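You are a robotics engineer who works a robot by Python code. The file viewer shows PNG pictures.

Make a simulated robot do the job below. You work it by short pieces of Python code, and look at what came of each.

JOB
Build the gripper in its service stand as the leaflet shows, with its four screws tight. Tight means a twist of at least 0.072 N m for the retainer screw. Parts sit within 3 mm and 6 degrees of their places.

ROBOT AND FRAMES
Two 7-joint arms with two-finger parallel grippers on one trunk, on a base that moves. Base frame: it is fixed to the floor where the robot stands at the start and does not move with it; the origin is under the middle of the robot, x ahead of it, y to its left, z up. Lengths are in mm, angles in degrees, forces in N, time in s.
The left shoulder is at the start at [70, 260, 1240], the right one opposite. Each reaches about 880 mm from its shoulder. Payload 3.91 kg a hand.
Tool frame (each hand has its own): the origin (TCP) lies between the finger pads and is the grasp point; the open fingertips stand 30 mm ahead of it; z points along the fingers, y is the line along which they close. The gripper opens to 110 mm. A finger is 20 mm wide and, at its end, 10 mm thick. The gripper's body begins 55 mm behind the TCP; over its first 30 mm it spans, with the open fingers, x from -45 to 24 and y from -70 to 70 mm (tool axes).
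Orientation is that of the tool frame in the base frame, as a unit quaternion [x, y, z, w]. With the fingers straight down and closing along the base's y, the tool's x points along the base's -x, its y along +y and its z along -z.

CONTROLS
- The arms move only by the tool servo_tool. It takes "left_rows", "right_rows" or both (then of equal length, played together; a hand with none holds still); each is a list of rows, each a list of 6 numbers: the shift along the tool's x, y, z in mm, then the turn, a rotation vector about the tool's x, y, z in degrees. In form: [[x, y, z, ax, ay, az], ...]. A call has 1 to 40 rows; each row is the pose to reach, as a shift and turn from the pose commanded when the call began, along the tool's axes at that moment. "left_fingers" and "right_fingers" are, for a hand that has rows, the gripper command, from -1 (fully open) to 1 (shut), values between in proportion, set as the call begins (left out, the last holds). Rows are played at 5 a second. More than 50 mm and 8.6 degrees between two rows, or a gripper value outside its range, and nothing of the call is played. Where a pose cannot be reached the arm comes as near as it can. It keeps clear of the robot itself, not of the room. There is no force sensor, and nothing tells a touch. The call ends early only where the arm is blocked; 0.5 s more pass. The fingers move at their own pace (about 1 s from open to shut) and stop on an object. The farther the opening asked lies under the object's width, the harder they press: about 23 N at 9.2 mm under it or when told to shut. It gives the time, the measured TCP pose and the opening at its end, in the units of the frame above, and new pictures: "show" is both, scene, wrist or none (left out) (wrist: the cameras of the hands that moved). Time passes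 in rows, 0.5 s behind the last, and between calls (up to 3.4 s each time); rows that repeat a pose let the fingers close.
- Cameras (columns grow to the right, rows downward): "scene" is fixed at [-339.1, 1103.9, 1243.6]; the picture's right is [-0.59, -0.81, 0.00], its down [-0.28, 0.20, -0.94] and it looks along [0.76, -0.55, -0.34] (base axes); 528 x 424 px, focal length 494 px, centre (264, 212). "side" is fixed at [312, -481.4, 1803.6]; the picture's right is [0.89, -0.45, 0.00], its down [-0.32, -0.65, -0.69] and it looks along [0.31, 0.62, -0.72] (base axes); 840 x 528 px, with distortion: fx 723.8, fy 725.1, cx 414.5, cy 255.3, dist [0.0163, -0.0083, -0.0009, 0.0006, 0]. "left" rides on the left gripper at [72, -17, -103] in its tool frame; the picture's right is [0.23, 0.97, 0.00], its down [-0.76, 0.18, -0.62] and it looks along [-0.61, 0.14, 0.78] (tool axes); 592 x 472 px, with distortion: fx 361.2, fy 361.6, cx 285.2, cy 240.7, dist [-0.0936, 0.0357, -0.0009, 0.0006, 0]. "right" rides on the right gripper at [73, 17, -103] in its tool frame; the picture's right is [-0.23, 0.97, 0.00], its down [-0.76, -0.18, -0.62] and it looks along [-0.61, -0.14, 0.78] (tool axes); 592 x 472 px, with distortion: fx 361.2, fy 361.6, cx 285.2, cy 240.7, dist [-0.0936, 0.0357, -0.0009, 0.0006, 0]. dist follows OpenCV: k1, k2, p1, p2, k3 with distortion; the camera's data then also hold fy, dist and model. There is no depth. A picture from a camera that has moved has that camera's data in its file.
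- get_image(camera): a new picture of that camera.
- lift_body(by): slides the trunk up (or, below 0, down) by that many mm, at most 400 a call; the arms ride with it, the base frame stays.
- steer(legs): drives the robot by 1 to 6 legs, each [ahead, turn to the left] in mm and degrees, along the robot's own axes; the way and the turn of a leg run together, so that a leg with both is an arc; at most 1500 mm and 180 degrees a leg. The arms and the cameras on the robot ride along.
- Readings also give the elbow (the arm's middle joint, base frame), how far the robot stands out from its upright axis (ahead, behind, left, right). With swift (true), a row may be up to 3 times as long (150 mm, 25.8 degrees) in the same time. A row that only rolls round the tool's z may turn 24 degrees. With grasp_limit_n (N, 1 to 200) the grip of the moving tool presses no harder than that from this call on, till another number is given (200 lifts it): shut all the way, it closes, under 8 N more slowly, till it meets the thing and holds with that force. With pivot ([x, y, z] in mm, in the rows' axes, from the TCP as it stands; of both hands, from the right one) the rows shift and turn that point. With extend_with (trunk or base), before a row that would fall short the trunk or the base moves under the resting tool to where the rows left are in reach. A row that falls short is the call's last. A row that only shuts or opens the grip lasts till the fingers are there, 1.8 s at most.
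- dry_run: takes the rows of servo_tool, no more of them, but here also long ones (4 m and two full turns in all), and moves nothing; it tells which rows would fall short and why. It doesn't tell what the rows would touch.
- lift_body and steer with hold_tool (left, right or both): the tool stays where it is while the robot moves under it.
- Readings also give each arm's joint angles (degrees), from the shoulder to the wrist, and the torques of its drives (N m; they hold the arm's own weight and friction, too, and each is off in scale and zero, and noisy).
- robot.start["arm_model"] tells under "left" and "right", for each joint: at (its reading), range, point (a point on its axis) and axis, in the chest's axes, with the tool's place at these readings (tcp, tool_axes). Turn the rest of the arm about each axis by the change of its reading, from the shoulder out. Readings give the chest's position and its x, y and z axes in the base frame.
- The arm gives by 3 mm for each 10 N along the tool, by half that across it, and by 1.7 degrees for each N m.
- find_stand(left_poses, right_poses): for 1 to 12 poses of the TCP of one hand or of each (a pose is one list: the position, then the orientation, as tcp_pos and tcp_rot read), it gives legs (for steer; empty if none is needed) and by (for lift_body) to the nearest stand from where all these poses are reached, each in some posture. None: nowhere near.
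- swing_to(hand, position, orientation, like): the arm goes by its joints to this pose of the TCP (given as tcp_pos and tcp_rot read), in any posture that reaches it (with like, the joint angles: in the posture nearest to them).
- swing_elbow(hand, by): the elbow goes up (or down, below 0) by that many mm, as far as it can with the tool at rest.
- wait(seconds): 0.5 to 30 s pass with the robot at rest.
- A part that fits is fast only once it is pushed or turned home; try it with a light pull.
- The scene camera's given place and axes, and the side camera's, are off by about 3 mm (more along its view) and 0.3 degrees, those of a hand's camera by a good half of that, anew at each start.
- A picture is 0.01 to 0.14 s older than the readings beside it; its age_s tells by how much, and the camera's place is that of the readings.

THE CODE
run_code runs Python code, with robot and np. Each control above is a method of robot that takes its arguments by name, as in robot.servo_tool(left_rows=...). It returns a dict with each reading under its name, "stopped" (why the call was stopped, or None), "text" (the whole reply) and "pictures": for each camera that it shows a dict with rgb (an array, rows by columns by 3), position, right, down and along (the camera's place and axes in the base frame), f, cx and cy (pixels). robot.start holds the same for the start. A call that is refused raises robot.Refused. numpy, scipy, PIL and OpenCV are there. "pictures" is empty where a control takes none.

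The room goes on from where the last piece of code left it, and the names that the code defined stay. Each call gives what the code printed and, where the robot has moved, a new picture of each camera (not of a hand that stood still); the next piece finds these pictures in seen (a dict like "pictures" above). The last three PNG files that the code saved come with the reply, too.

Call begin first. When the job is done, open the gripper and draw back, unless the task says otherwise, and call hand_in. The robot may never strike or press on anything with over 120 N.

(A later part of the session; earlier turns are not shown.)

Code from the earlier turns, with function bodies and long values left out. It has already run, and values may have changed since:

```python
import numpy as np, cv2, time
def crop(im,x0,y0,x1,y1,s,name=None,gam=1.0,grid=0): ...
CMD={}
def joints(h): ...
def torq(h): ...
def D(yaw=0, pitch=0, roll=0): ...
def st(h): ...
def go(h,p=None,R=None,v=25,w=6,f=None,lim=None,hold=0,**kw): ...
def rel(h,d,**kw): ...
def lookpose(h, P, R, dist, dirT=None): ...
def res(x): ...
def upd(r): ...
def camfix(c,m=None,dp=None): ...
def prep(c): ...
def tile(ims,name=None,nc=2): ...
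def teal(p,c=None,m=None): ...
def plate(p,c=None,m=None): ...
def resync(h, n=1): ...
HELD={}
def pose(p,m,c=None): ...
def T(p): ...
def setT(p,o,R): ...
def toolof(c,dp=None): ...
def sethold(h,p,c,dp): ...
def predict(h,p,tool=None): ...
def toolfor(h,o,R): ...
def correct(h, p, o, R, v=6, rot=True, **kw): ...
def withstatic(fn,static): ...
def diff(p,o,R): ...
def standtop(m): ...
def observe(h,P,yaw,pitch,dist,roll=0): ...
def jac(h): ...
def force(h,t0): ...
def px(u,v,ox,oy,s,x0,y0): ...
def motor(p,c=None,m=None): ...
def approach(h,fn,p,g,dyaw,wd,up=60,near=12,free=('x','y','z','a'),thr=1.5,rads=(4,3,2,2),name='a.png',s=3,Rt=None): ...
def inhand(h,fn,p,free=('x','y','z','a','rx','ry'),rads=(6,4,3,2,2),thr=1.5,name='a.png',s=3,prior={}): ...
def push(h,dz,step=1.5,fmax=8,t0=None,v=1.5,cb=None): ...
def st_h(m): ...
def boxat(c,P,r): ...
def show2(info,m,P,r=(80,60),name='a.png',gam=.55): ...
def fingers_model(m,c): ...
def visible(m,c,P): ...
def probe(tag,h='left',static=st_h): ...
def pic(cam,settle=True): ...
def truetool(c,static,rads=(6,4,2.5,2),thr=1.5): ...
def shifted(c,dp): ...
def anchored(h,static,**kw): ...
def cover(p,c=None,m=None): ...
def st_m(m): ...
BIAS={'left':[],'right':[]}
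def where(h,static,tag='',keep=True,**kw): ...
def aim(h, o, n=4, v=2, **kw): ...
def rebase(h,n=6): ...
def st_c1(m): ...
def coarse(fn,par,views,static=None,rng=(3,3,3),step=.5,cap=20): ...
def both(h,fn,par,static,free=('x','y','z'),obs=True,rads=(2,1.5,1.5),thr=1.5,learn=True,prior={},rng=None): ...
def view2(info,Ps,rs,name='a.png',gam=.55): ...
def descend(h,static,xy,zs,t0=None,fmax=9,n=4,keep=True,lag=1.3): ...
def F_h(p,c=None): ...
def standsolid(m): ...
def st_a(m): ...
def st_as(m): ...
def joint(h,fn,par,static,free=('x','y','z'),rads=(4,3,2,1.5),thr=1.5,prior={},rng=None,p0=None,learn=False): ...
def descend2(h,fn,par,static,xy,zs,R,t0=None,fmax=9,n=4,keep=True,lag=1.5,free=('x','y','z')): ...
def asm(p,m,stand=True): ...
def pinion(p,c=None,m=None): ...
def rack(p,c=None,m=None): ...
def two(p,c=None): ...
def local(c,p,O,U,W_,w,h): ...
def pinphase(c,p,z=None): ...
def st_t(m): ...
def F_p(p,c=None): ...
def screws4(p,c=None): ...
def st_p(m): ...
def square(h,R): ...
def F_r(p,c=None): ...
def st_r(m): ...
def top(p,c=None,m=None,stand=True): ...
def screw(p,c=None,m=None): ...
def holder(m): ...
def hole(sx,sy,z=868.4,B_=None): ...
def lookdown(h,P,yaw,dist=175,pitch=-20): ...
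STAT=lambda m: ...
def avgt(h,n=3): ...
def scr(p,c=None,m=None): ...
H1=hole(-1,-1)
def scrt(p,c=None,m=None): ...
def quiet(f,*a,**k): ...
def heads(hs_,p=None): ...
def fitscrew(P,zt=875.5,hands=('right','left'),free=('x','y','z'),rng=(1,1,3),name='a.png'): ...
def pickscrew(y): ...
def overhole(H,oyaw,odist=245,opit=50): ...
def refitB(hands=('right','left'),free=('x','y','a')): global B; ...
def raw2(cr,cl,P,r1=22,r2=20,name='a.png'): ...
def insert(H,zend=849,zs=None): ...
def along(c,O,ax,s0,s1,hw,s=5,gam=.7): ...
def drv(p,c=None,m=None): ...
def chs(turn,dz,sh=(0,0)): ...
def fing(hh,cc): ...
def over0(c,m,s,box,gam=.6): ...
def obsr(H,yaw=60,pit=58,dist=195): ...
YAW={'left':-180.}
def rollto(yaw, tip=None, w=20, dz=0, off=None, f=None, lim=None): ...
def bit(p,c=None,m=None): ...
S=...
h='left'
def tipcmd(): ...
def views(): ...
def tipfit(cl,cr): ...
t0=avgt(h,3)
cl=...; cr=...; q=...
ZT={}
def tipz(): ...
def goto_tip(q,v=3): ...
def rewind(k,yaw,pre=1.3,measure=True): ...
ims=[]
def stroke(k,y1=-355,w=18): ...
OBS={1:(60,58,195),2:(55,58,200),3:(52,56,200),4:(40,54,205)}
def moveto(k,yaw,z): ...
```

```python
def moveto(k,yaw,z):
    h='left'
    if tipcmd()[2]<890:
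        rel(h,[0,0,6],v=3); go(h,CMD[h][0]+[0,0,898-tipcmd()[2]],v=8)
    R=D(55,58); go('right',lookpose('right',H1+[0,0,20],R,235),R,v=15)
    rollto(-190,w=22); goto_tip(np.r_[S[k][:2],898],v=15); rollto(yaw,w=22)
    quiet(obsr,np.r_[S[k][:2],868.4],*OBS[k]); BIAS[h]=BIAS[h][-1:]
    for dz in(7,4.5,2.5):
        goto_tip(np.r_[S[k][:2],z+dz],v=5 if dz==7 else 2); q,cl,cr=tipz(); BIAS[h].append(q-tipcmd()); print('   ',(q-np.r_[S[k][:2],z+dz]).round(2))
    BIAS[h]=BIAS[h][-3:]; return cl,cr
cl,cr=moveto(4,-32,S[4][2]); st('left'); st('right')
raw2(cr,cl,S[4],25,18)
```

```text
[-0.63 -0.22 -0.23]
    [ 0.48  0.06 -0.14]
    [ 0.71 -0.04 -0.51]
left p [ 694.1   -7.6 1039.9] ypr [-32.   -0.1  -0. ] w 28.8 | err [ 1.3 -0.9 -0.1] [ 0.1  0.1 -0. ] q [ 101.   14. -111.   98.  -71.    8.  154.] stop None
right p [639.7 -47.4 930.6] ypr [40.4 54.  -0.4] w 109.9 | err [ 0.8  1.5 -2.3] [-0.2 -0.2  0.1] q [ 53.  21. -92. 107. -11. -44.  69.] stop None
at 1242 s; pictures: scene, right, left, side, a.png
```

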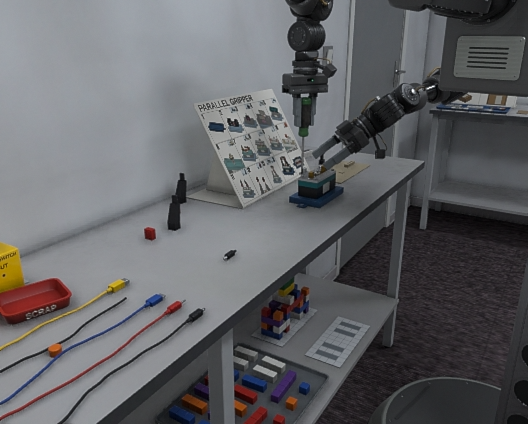

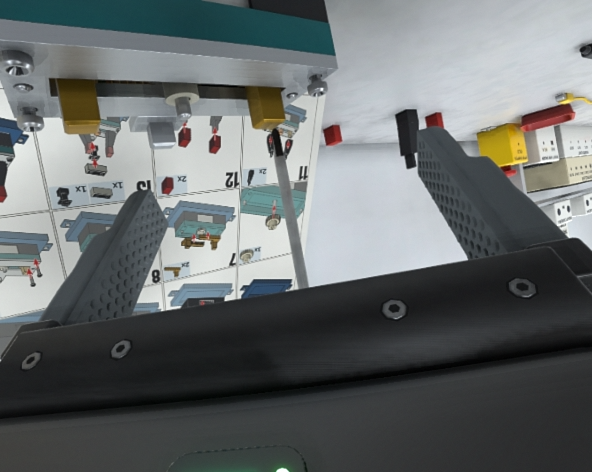

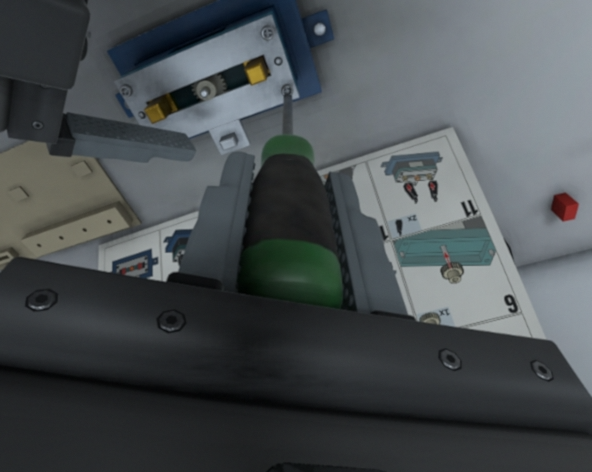

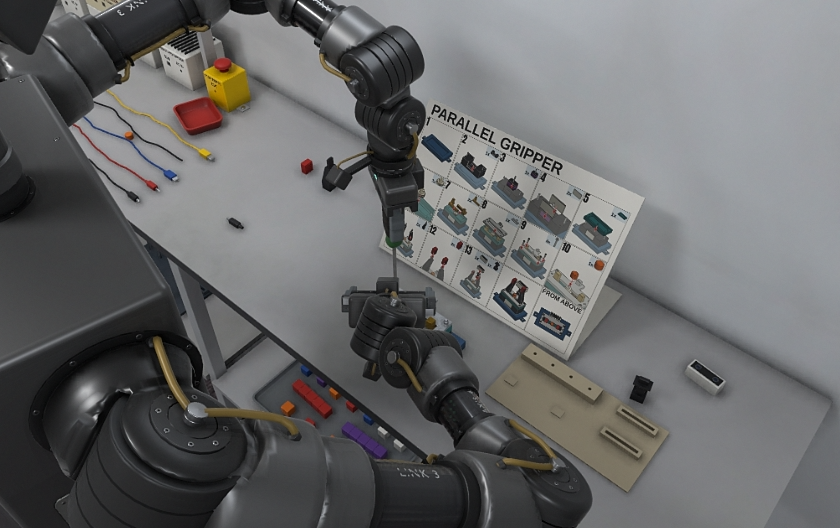

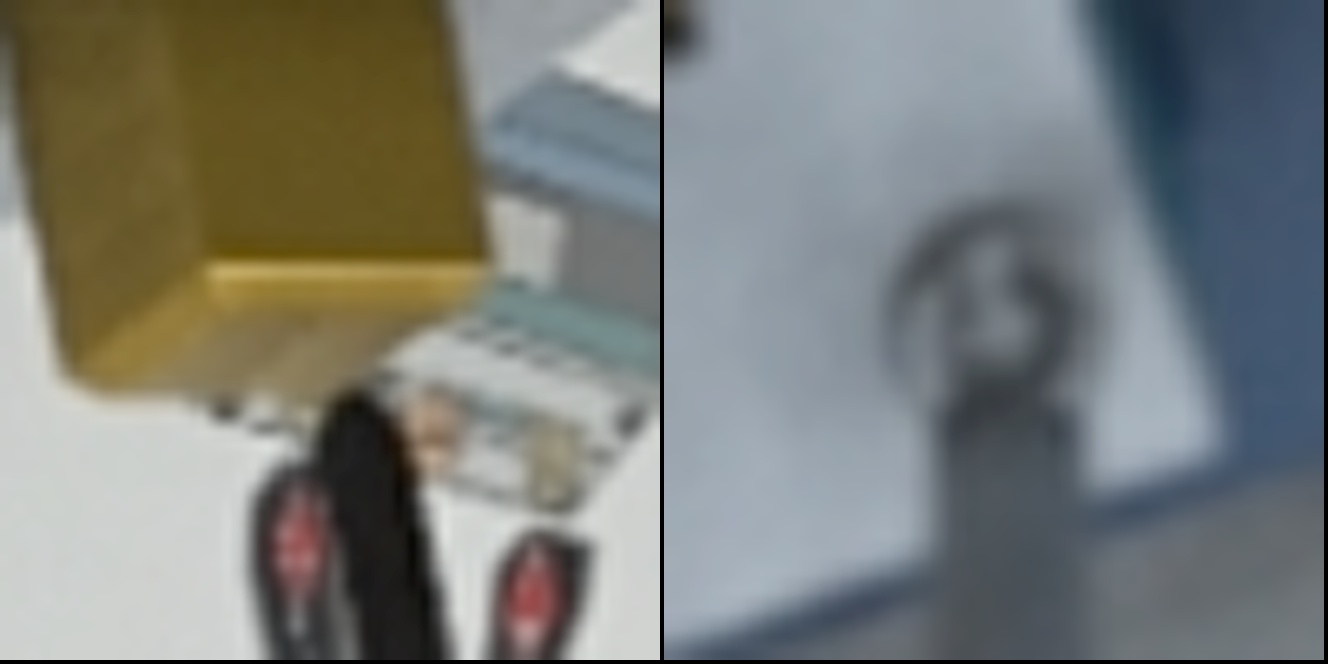

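```python
OBS[4]=(78,54,205)
obsr(np.r_[S[4][:2],868.4],*OBS[4])
def firststroke(k):
    h='left'; t0=avgt(h,2)
    for dz in(.8,-1,-2.4,-3.6):
        goto_tip(S[k]+[0,0,dz],v=1.5); F=force(h,t0); q,cl,cr=tipz()
        if dz>-2: BIAS[h].append(q-tipcmd())
        print('   ',dz,(q-S[k]).round(2),F.round(1))
        if F[2]>4 and dz>-2: raw2(cr,cl,S[k],25,18); raise RuntimeError('early touch')
    assert q[2]<S[k][2]-1.6
    rollto(YAW[h]-100,w=12,dz=-.8); q,cl,cr=tipz(); print('   after 100',(q-S[k]).round(2)); ZT[k]=q[2]
    return stroke(k)
def rundown(k):
    ims=[firststroke(k)]
    for i in range(7):
        if ZT[k]<870.35: break
        rewind(k,-76); ims.append(stroke(k))
    tile(ims,'a.png',nc=4)
rundown(4)
```

```text
tips [array([623., -38., 915.]), array([740., -63., 915.])] cam [ 634. -195.  935.]
right p [676.2 -75.4 933.3] ypr [78.1 54.1 -0.3] w 109.9 | err [-0.3 -1.1  0.4] [ 0.1 -0.2 -0.2] q [ 66.  20. -96.  84. -28.   9.  56.] stop None
    0.8 [ 0.15 -0.21  0.59] [ 0.5  0.2 -0.8]
    -1 [-0.7   0.02 -0.93] [0.1 0.7 0.5]
    -2.4 [-1.11 -0.68 -1.43] [0.1 0.8 0.7]
    -3.6 [-0.69 -0.63 -2.35] [-0.1  0.7  0.3]
   after 100 [-0.58 -0.46 -3.13]
  screw 4 tip [ -0.09  -0.17 872.74] adv 0.63 t7 0.1 0.13 preload 1.1
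  screw 4 tip [ -0.29  -0.1  872.21] adv 0.53 t7 0.1 0.11 preload 1.4
  screw 4 tip [ -0.24  -0.15 871.61] adv 0.60 t7 0.11 0.13 preload 1.3
  screw 4 tip [ -0.21  -0.12 871.06] adv 0.54 t7 0.08 0.15 preload 1.4
  screw 4 tip [ -0.24  -0.11 870.38] adv 0.69 t7 0.09 0.15 preload 1.2
  screw 4 tip [ -0.11  -0.14 869.86] adv 0.52 t7 0.17 0.13 preload 1.4
at 1321 s; pictures: scene, right, left, side, a.png
```

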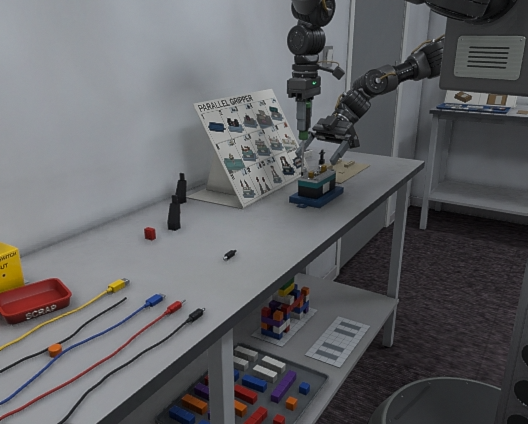

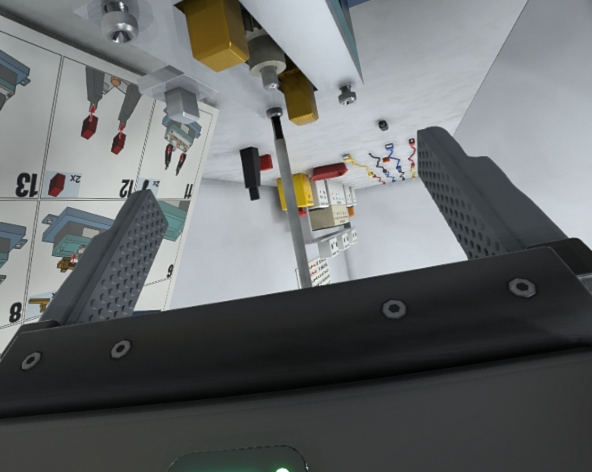

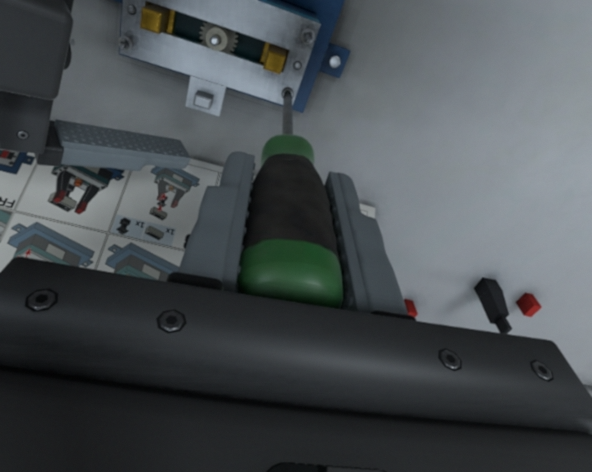

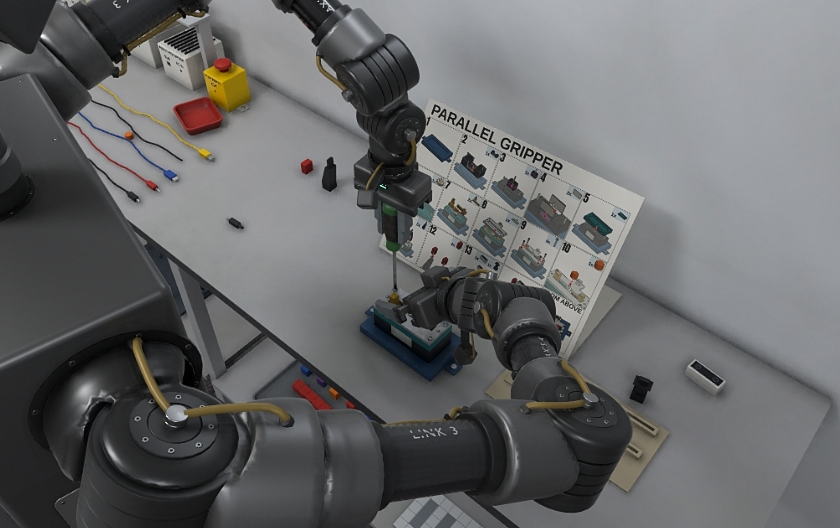

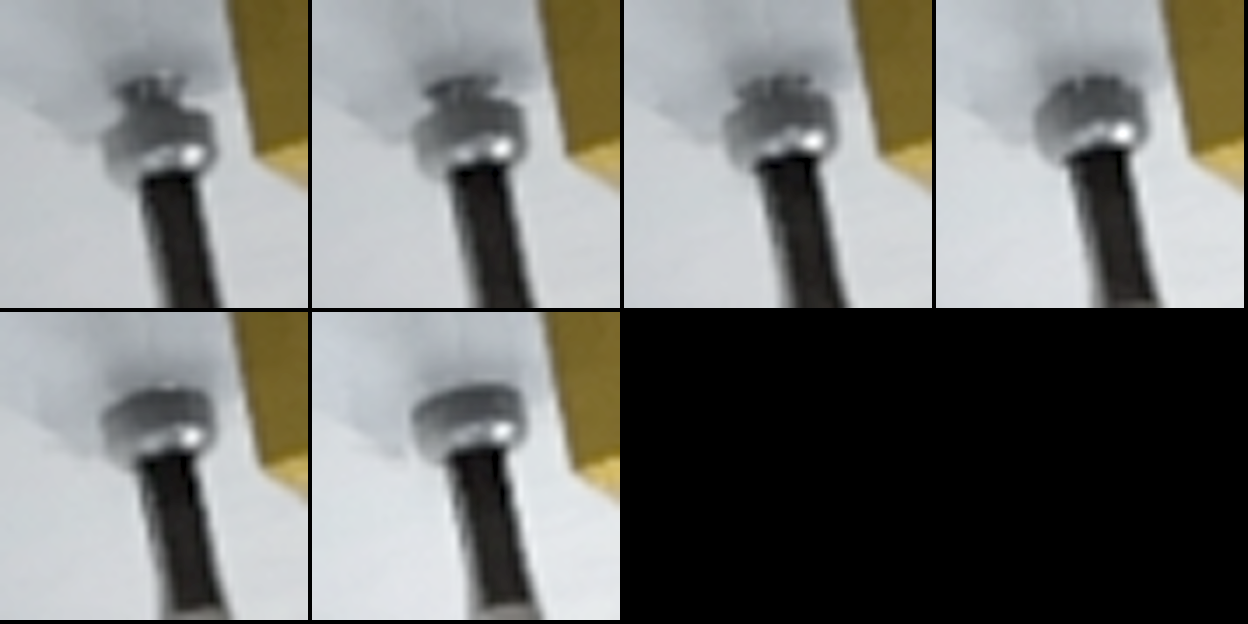

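```python
cl,cr=moveto(3,-32,S[3][2]); raw2(cr,cl,S[3],25,18,name='b.png'); print(joints('left').round(0))
rundown(3)
```

```text
[-0.53  1.46 -0.19]
    [-0.05  1.38 -0.12]
    [ 0.07 -0.34 -0.35]
[ 102.   14. -111.  107.  -69.    6.  163.]
    0.8 [-0.25  0.57  0.65] [-0.1 -0.3  0.2]
    -1 [ 0.8  -0.78 -0.84] [-0.2  0.3  0.3]
    -2.4 [ 0.51 -0.24 -1.65] [-0.5  1.   1.6]
    -3.6 [ 0.45 -0.16 -1.85] [-1.   1.2  3.4]
   after 100 [-0.83 -0.1  -3.18]
  screw 3 tip [ -0.18   0.12 872.79] adv 0.63 t7 0.1 0.12 preload 1.1
  screw 3 tip [ -0.25   0.13 872.25] adv 0.54 t7 0.09 0.14 preload 1.4
  screw 3 tip [ -0.18   0.2  871.57] adv 0.68 t7 0.1 0.14 preload 1.2
  screw 3 tip [ -0.13   0.26 871.1 ] adv 0.47 t7 0.14 0.14 preload 1.5
  screw 3 tip [ -0.25   0.14 870.58] adv 0.52 t7 0.1 0.09 preload 1.4
  screw 3 tip [ -0.29   0.13 869.93] adv 0.65 t7 0.09 0.13 preload 1.3
at 1417 s; pictures: scene, right, left, side, b.png, a.png
```

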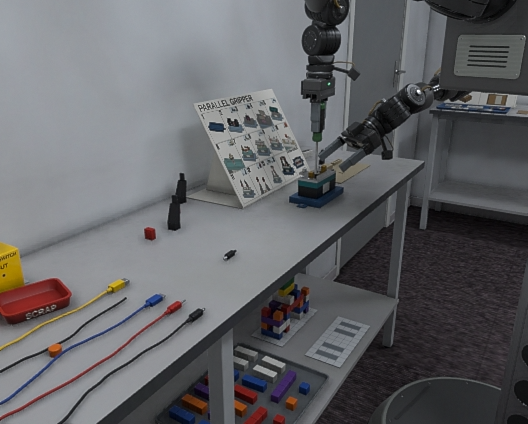

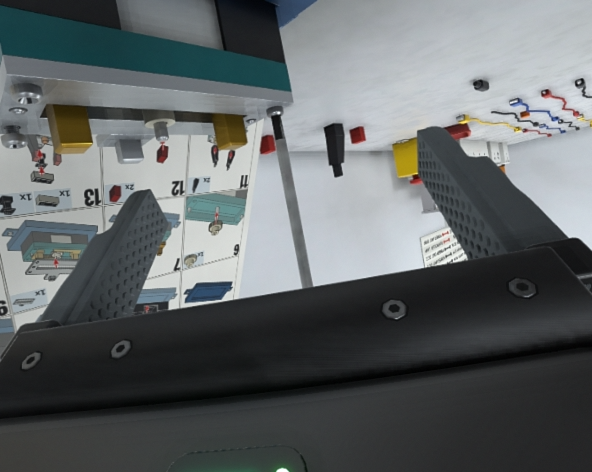

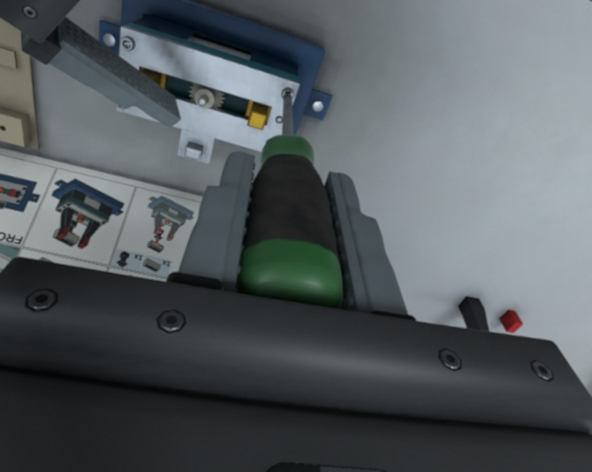

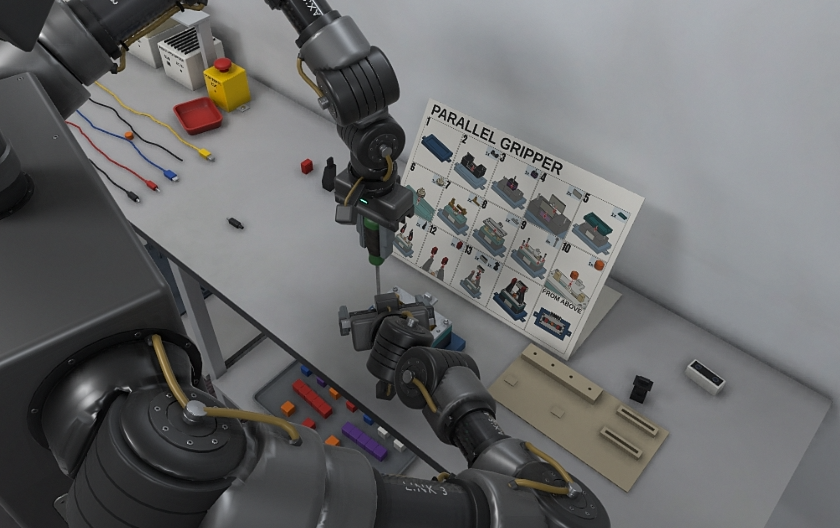

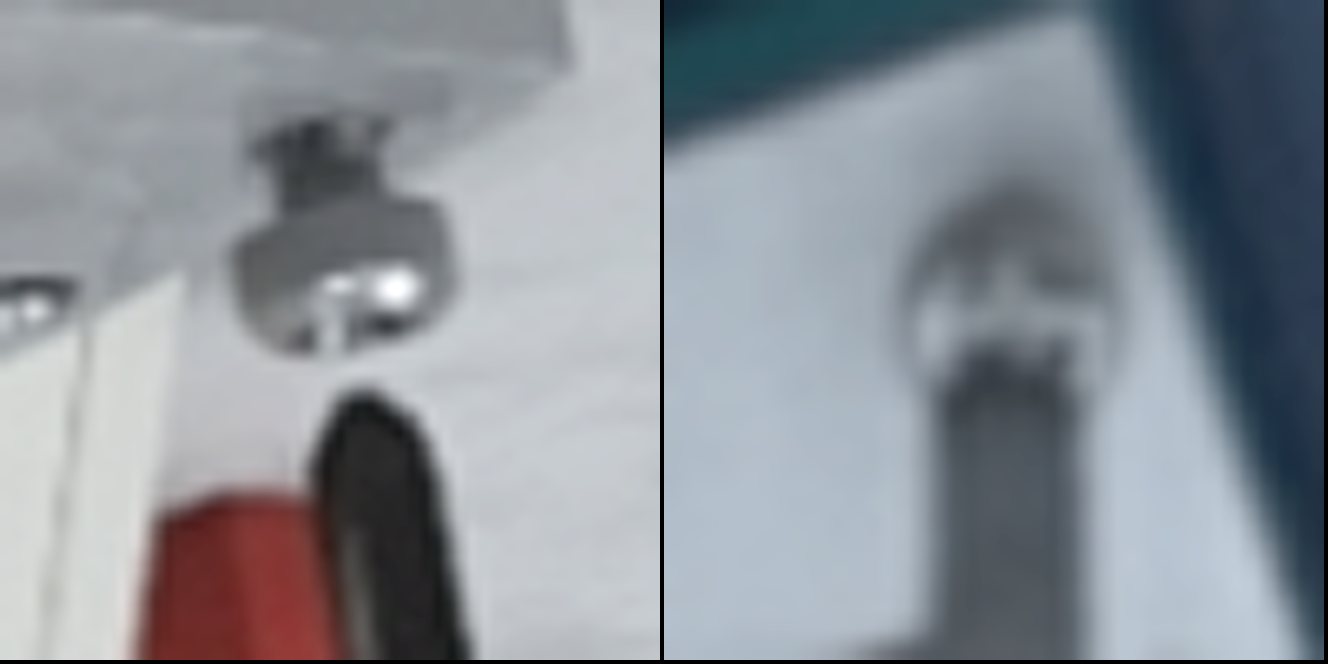

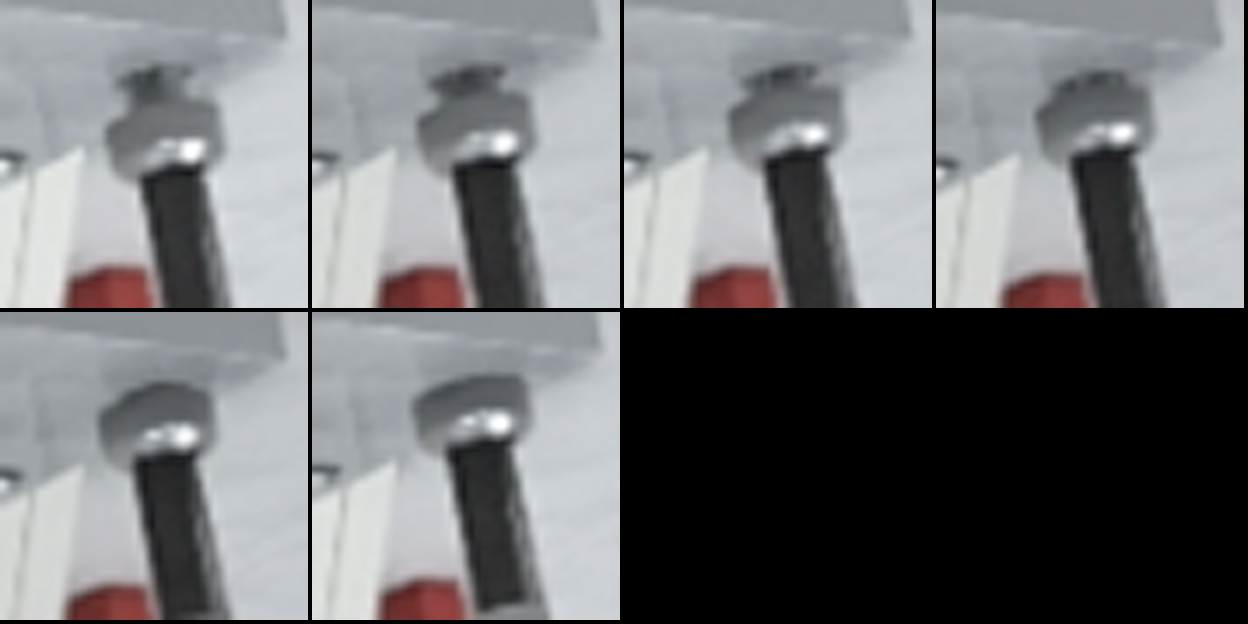

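```python
cl,cr=moveto(2,-32,S[2][2]); raw2(cr,cl,S[2],25,18,name='b.png'); print(joints('left').round(0))
rundown(2); print(joints('left').round(0))
```

```text
[ 1.38 -0.72  1.17]
    [ 0.47 -0.71  0.29]
    [-0.55 -0.85 -0.1 ]
[  99.   -3. -110.   78.  -72.   13.  152.]
    0.8 [0.27 0.8  0.3 ] [-0.5 -0.1  0.2]
    -1 [-0.9   0.15 -0.92] [-0.1  0.6  0.3]
    -2.4 [-0.5   0.01 -2.09] [-0.4 -0.2  0.8]
    -3.6 [-0.49 -0.1  -2.16] [ 0.2 -0.7  3.4]
   after 100 [-0.47  0.35 -2.62]
  screw 2 tip [ -0.29  -0.12 872.96] adv 0.92 t7 0.09 0.15 preload 1.4
  screw 2 tip [ -0.23  -0.11 872.3 ] adv 0.66 t7 0.09 0.11 preload 1.3
  screw 2 tip [ -0.18  -0.11 871.71] adv 0.59 t7 0.17 0.15 preload 1.3
  screw 2 tip [ -0.18  -0.08 871.1 ] adv 0.61 t7 0.08 0.13 preload 1.3
  screw 2 tip [ -0.14  -0.03 870.51] adv 0.59 t7 0.18 0.12 preload 1.3
  screw 2 tip [ -0.21  -0.01 869.92] adv 0.59 t7 0.1 0.14 preload 1.3
[ 109.   -9. -133.   82.  -46.   24. -158.]
at 1514 s; pictures: scene, right, left, side, b.png, a.png
```

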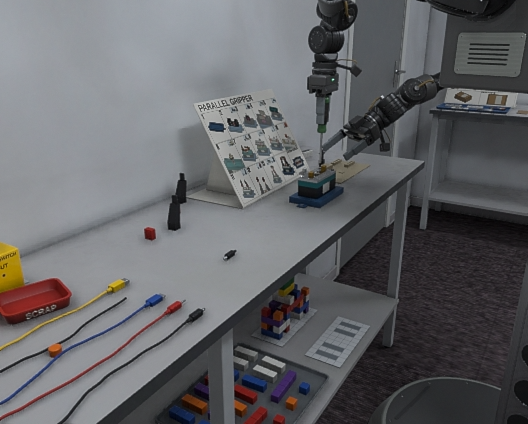

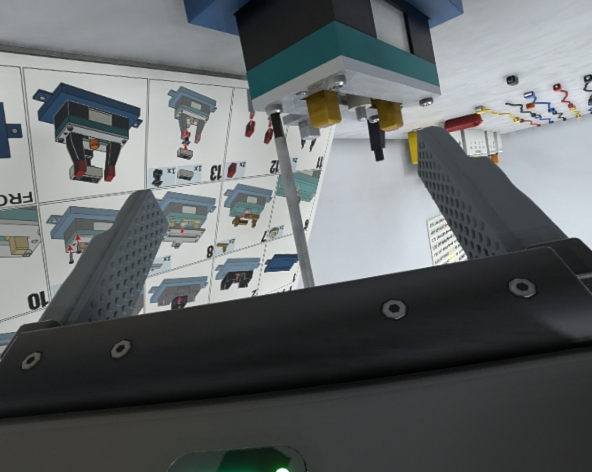

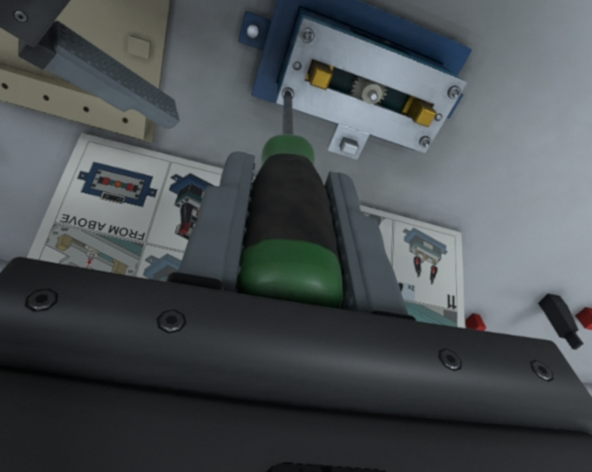

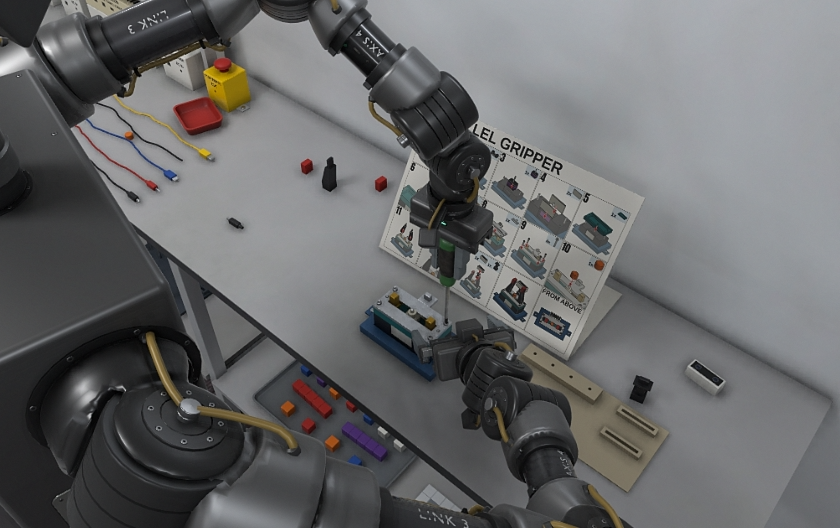

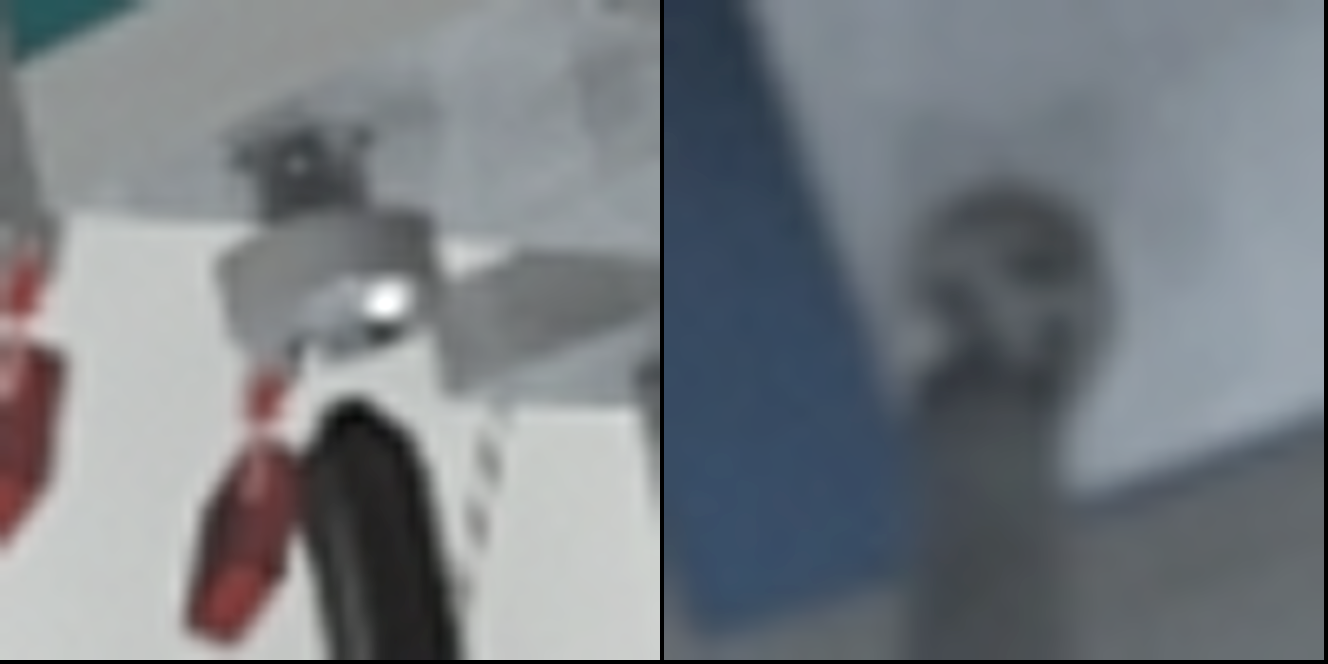

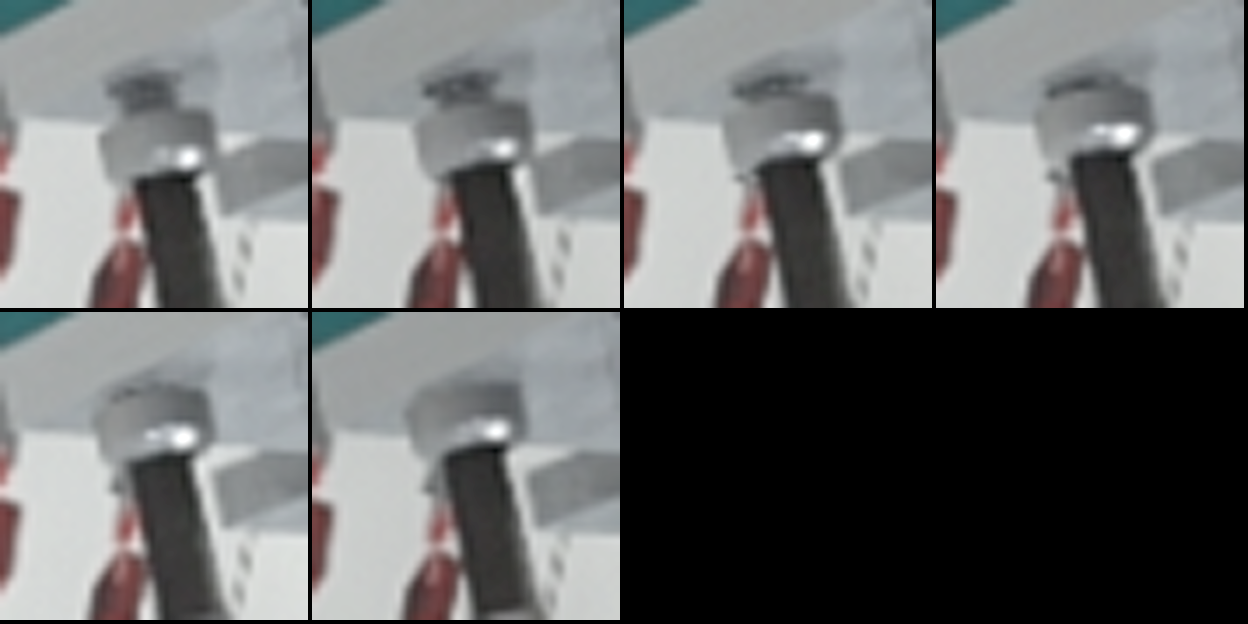

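```python
def t7(n=6):
    return avgt('left',n)[6]
LOG={}
def creep(k,base,thr=.09,step=4,yend=-357):
    h='left'; L=LOG.setdefault(k,[]); i=0
    while YAW[h]-step>=yend:
        rollto(YAW[h]-step,dz=-.8*step/360); t=base-torq(h)[6]; L.append((YAW[h],t)); i+=1
        if t>thr*.8:
            t=base-t7(4); print('   yaw',YAW[h],'torque %.3f'%t)
            if t>thr: return True
        if i%12==0:
            q,cl,cr=tipz(); print('  yaw',YAW[h],'tip z %.2f'%q[2],'mean t %.3f'%np.mean([l[1] for l in L[-12:]]))
            if q[2]>ZT[k]+.45 and i>12: print('riding up'); return None
            ZT[k]=min(ZT[k],q[2])
    return False
rewind(2,-76,pre=2.0); base=t7(10); print('base',base); q,cl,cr=tipz(); print(q)
t_=time.time(); res=creep(2,base); print(res,YAW,time.time()-t_)
q,cl,cr=tipz(); print(q); print([round(l[1],2) for l in LOG[2]]); raw2(cr,cl,S[2]-[0,0,3],25,18)
```

```text
Traceback (most recent call last):
  File "code146", line 16, in <module>
    rewind(2,-76,pre=2.0); base=t7(10); print('base',base); q,cl,cr=tipz(); print(q)
    ~~~~~~^^^^^^^^^^^^^^^
  File "code140", line 7, in rewind
    h='left'; rel(h,[0,0,7],v=3.5); b=np.mean(BIAS[h][-6:],0)
              ~~~^^^^^^^^^^^^^^^^^
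  File "code13", line 5, in upd
    ST['last']=r; LOG.append({k:v for k,v in r.items() if k not in('pictures','text')})
                  ^^^^^^^^^^
AttributeError: 'dict' object has no attribute 'append'
at 1515 s; pictures: scene, left, side
```

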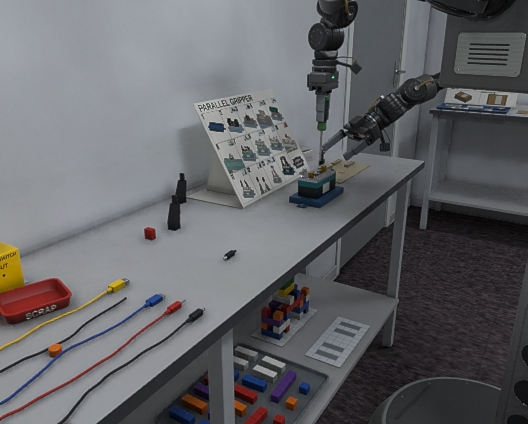

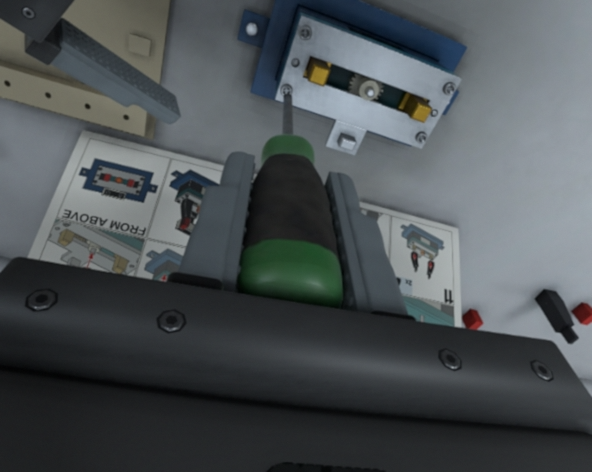

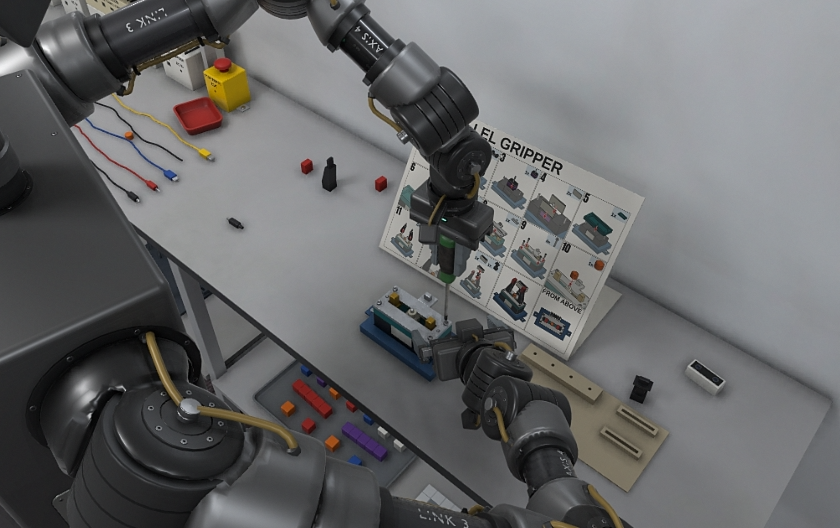

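```python
LOG=[]; TL={}
CMD['left']=(CMD['left'][0]+[0,0,7],CMD['left'][1]); upd(robot.wait(seconds=.5)); st('left')
def rewind(k,yaw,pre=1.3,measure=True):
    h='left'
    if tipcmd()[2]<ZT[k]+2: rel(h,[0,0,7],v=3.5)
    b=np.mean(BIAS[h][-6:],0)
    rollto(yaw,tip=np.r_[S[k][:2],ZT[k]+5.5]-b,w=23)
    if measure:
        q,cl,cr=tipz(); BIAS[h].append(q-tipcmd())
    goto_tip(np.r_[S[k][:2],ZT[k]+2],v=2); goto_tip(np.r_[S[k][:2],ZT[k]-pre],v=1.2)
def creep(k,base,thr=.09,step=4,yend=-357):
    h='left'; L=TL.setdefault(k,[]); i=0
    while YAW[h]-step>=yend:
        rollto(YAW[h]-step,dz=-.8*step/360); t=base-torq(h)[6]; L.append((YAW[h],t)); i+=1
        if t>thr*.8:
            t=base-t7(4); print('   yaw',YAW[h],'torque %.3f'%t)
            if t>thr: return True
        if i%12==0:
            q,cl,cr=tipz(); print('  yaw',YAW[h],'tip z %.2f'%q[2],'mean t %.3f'%np.mean([l[1] for l in L[-12:]]))
            if q[2]>ZT[k]+.45 and i>12: print('riding up'); return None
            ZT[k]=min(ZT[k],q[2])
    return False
rewind(2,-76,pre=2.0); base=t7(10); print('base',base); q,cl,cr=tipz(); print(q)
t_=time.time(); res=creep(2,base); print(res,YAW,time.time()-t_)
q,cl,cr=tipz(); print(q); print([round(float(l[1]),2) for l in TL[2]]); raw2(cr,cl,S[2]-[0,0,3],25,18)
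```

```text
left p [ 692.2 -118.9 1039.2] ypr [5.3 0.2 0.1] w 28.8 | err [-1.3  0.4  1.7] [ 0.1 -0.2  0.3] q [ 110.   -9. -133.   83.  -46.   25. -158.] stop None
base 0.11699999999999999
[ 694.474152   -119.79072594  869.86574723]
  yaw -124 tip z 870.39 mean t -0.002
  yaw -172 tip z 869.70 mean t 0.000
  yaw -220 tip z 869.59 mean t 0.008
  yaw -268 tip z 869.47 mean t -0.003
   yaw -280 torque 0.027
   yaw -292 torque 0.032
   yaw -296 torque 0.037
   yaw -300 torque 0.044
   yaw -308 torque 0.049
   yaw -316 torque 0.072
  yaw -316 tip z 869.36 mean t 0.069
   yaw -320 torque 0.062
   yaw -328 torque 0.057
   yaw -332 torque 0.072
   yaw -340 torque 0.089
   yaw -344 torque 0.092
True {'left': -344} 235.87199306488037
[ 695.61016034 -119.54088038  869.36120359]
[0.01, 0.06, -0.07, 0.01, 0.03, 0.01, -0.04, 0.01, -0.03, 0.02, -0.02, 0.02, -0.02, -0.05, -0.02, 0.03, -0.07, -0.04, 0.06, 0.03, 0.01, 0.07, 0.02, 0.02, 0.02, 0.05, 0.02, -0.03, -0.02, 0.04, -0.02, -0.02, -0.05, 0.06, 0.04, 0.04, -0.01, -0.04, 0.05, 0.03, -0.07, 0.01, 0.03, -0.03, 0.02, -0.0, 0.01, -0.0, 0.07, 0.05, 0.08, 0.07, 0.07, 0.1, 0.08, 0.08, 0.06, 0.09, 0.02, 0.09, 0.09, 0.05, 0.1, 0.13, 0.07, 0.15, 0.08]
at 1597 s; pictures: scene, left, side, a.png
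```

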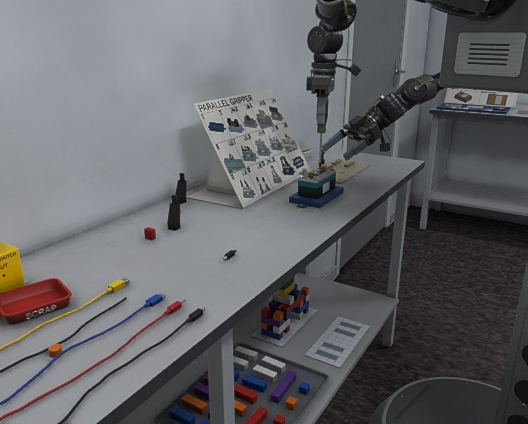

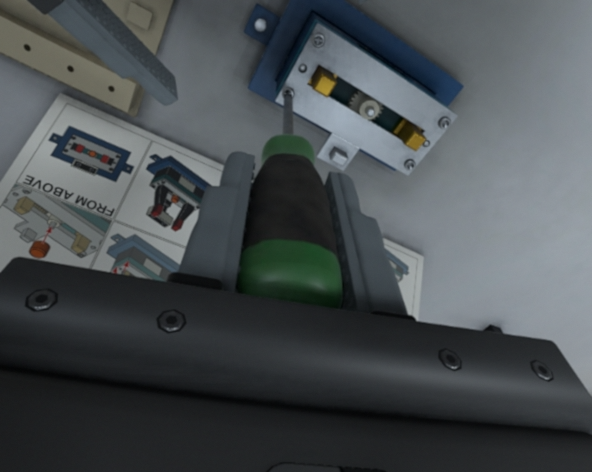

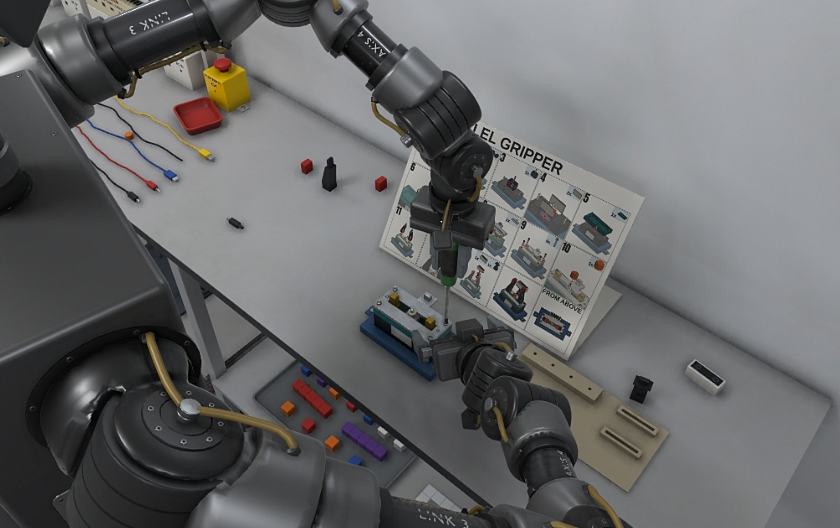

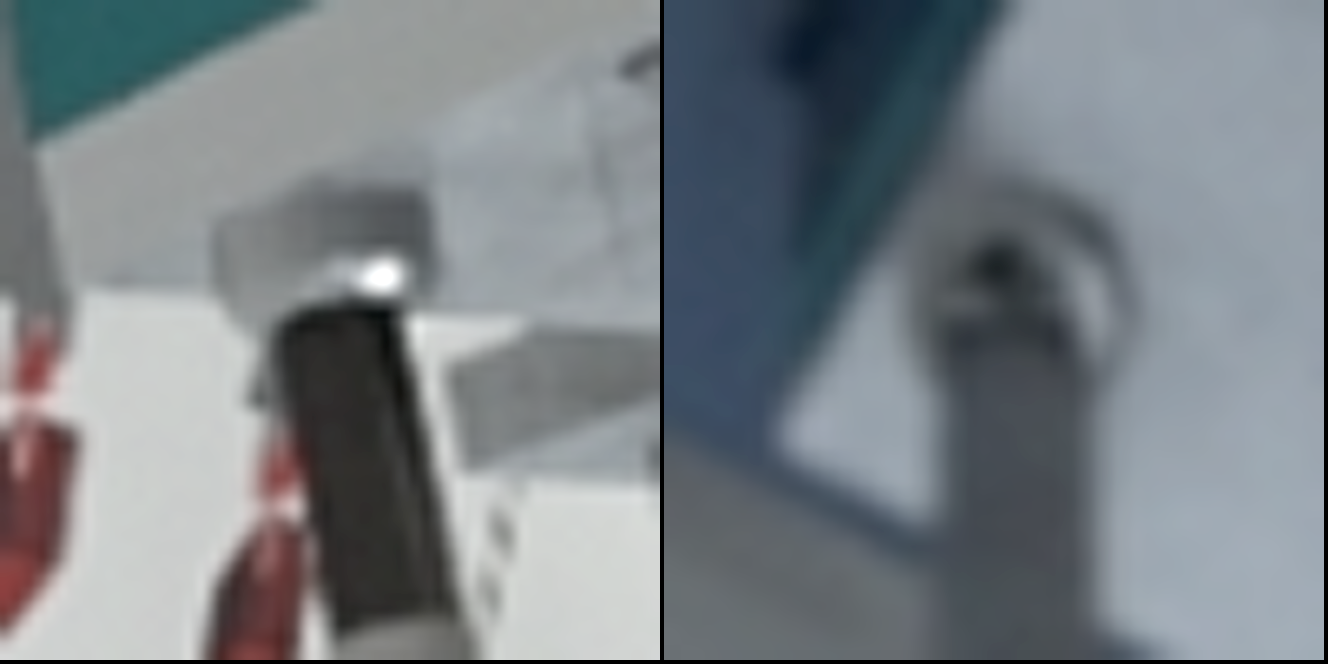

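```python
print('now %.3f'%(base-t7(12)))
rollto(-350); print('%.3f'%(base-t7(8)),joints('left')[6]); rollto(-357); print('%.3f'%(base-t7(16)),joints('left')[6])
q,cl,cr=tipz(); print(q)
```

```text
now 0.069
0.104 -154.0
0.088 -159.7
[ 695.50605763 -119.5540739   869.32179514]
at 1617 s; pictures: scene, left, side
```

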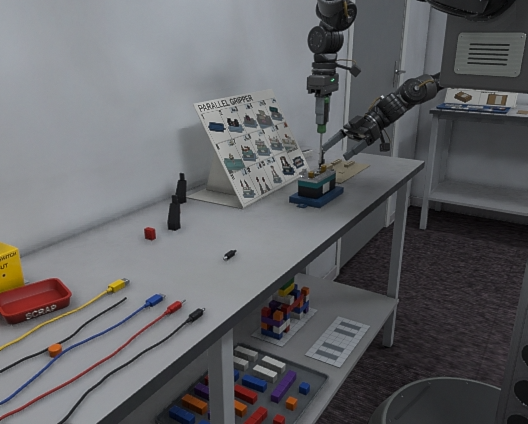

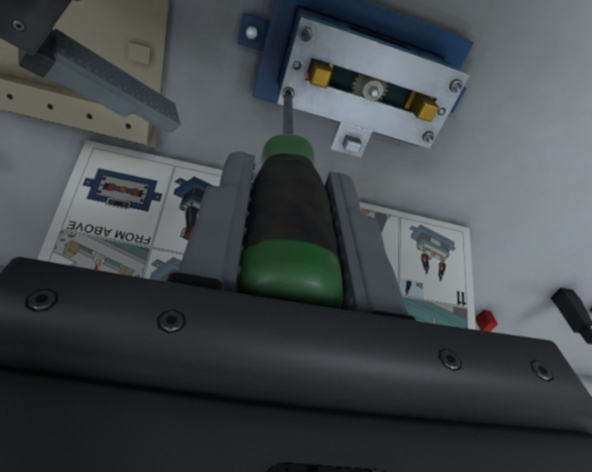

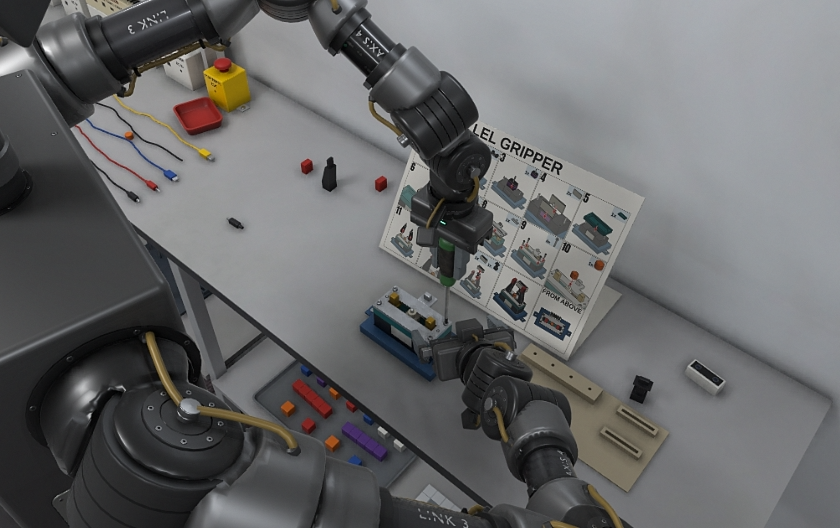

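```python
def unload(base):
    for i in range(5):
        rollto(YAW['left']+2); t=base-t7(3); print('   unload',YAW['left'],'%.3f'%t)
        if t<.025: break
base=.118
unload(base); ZT[2]=869.33
rewind(2,-168,pre=2.0); q,cl,cr=tipz(); print(q,'%.3f'%(base-t7(4)))
for y in(-173,-177,-181,-187,-193,-199,-205):
    rollto(y); t=base-t7(8); print(y,'%.3f'%t)
    if t>.125: break
q,cl,cr=tipz(); print(q); raw2(cr,cl,S[2]-[0,0,3],25,18)
```

```text
unload -355 0.001
[ 694.38228711 -119.73952131  869.48410174] -0.020
-173 -0.001
-177 0.059
-181 0.096
-187 0.107
-193 0.105
-199 0.062
-205 0.102
[ 694.96983267 -119.66075348  869.54539226]
at 1663 s; pictures: scene, left, side, a.png
```

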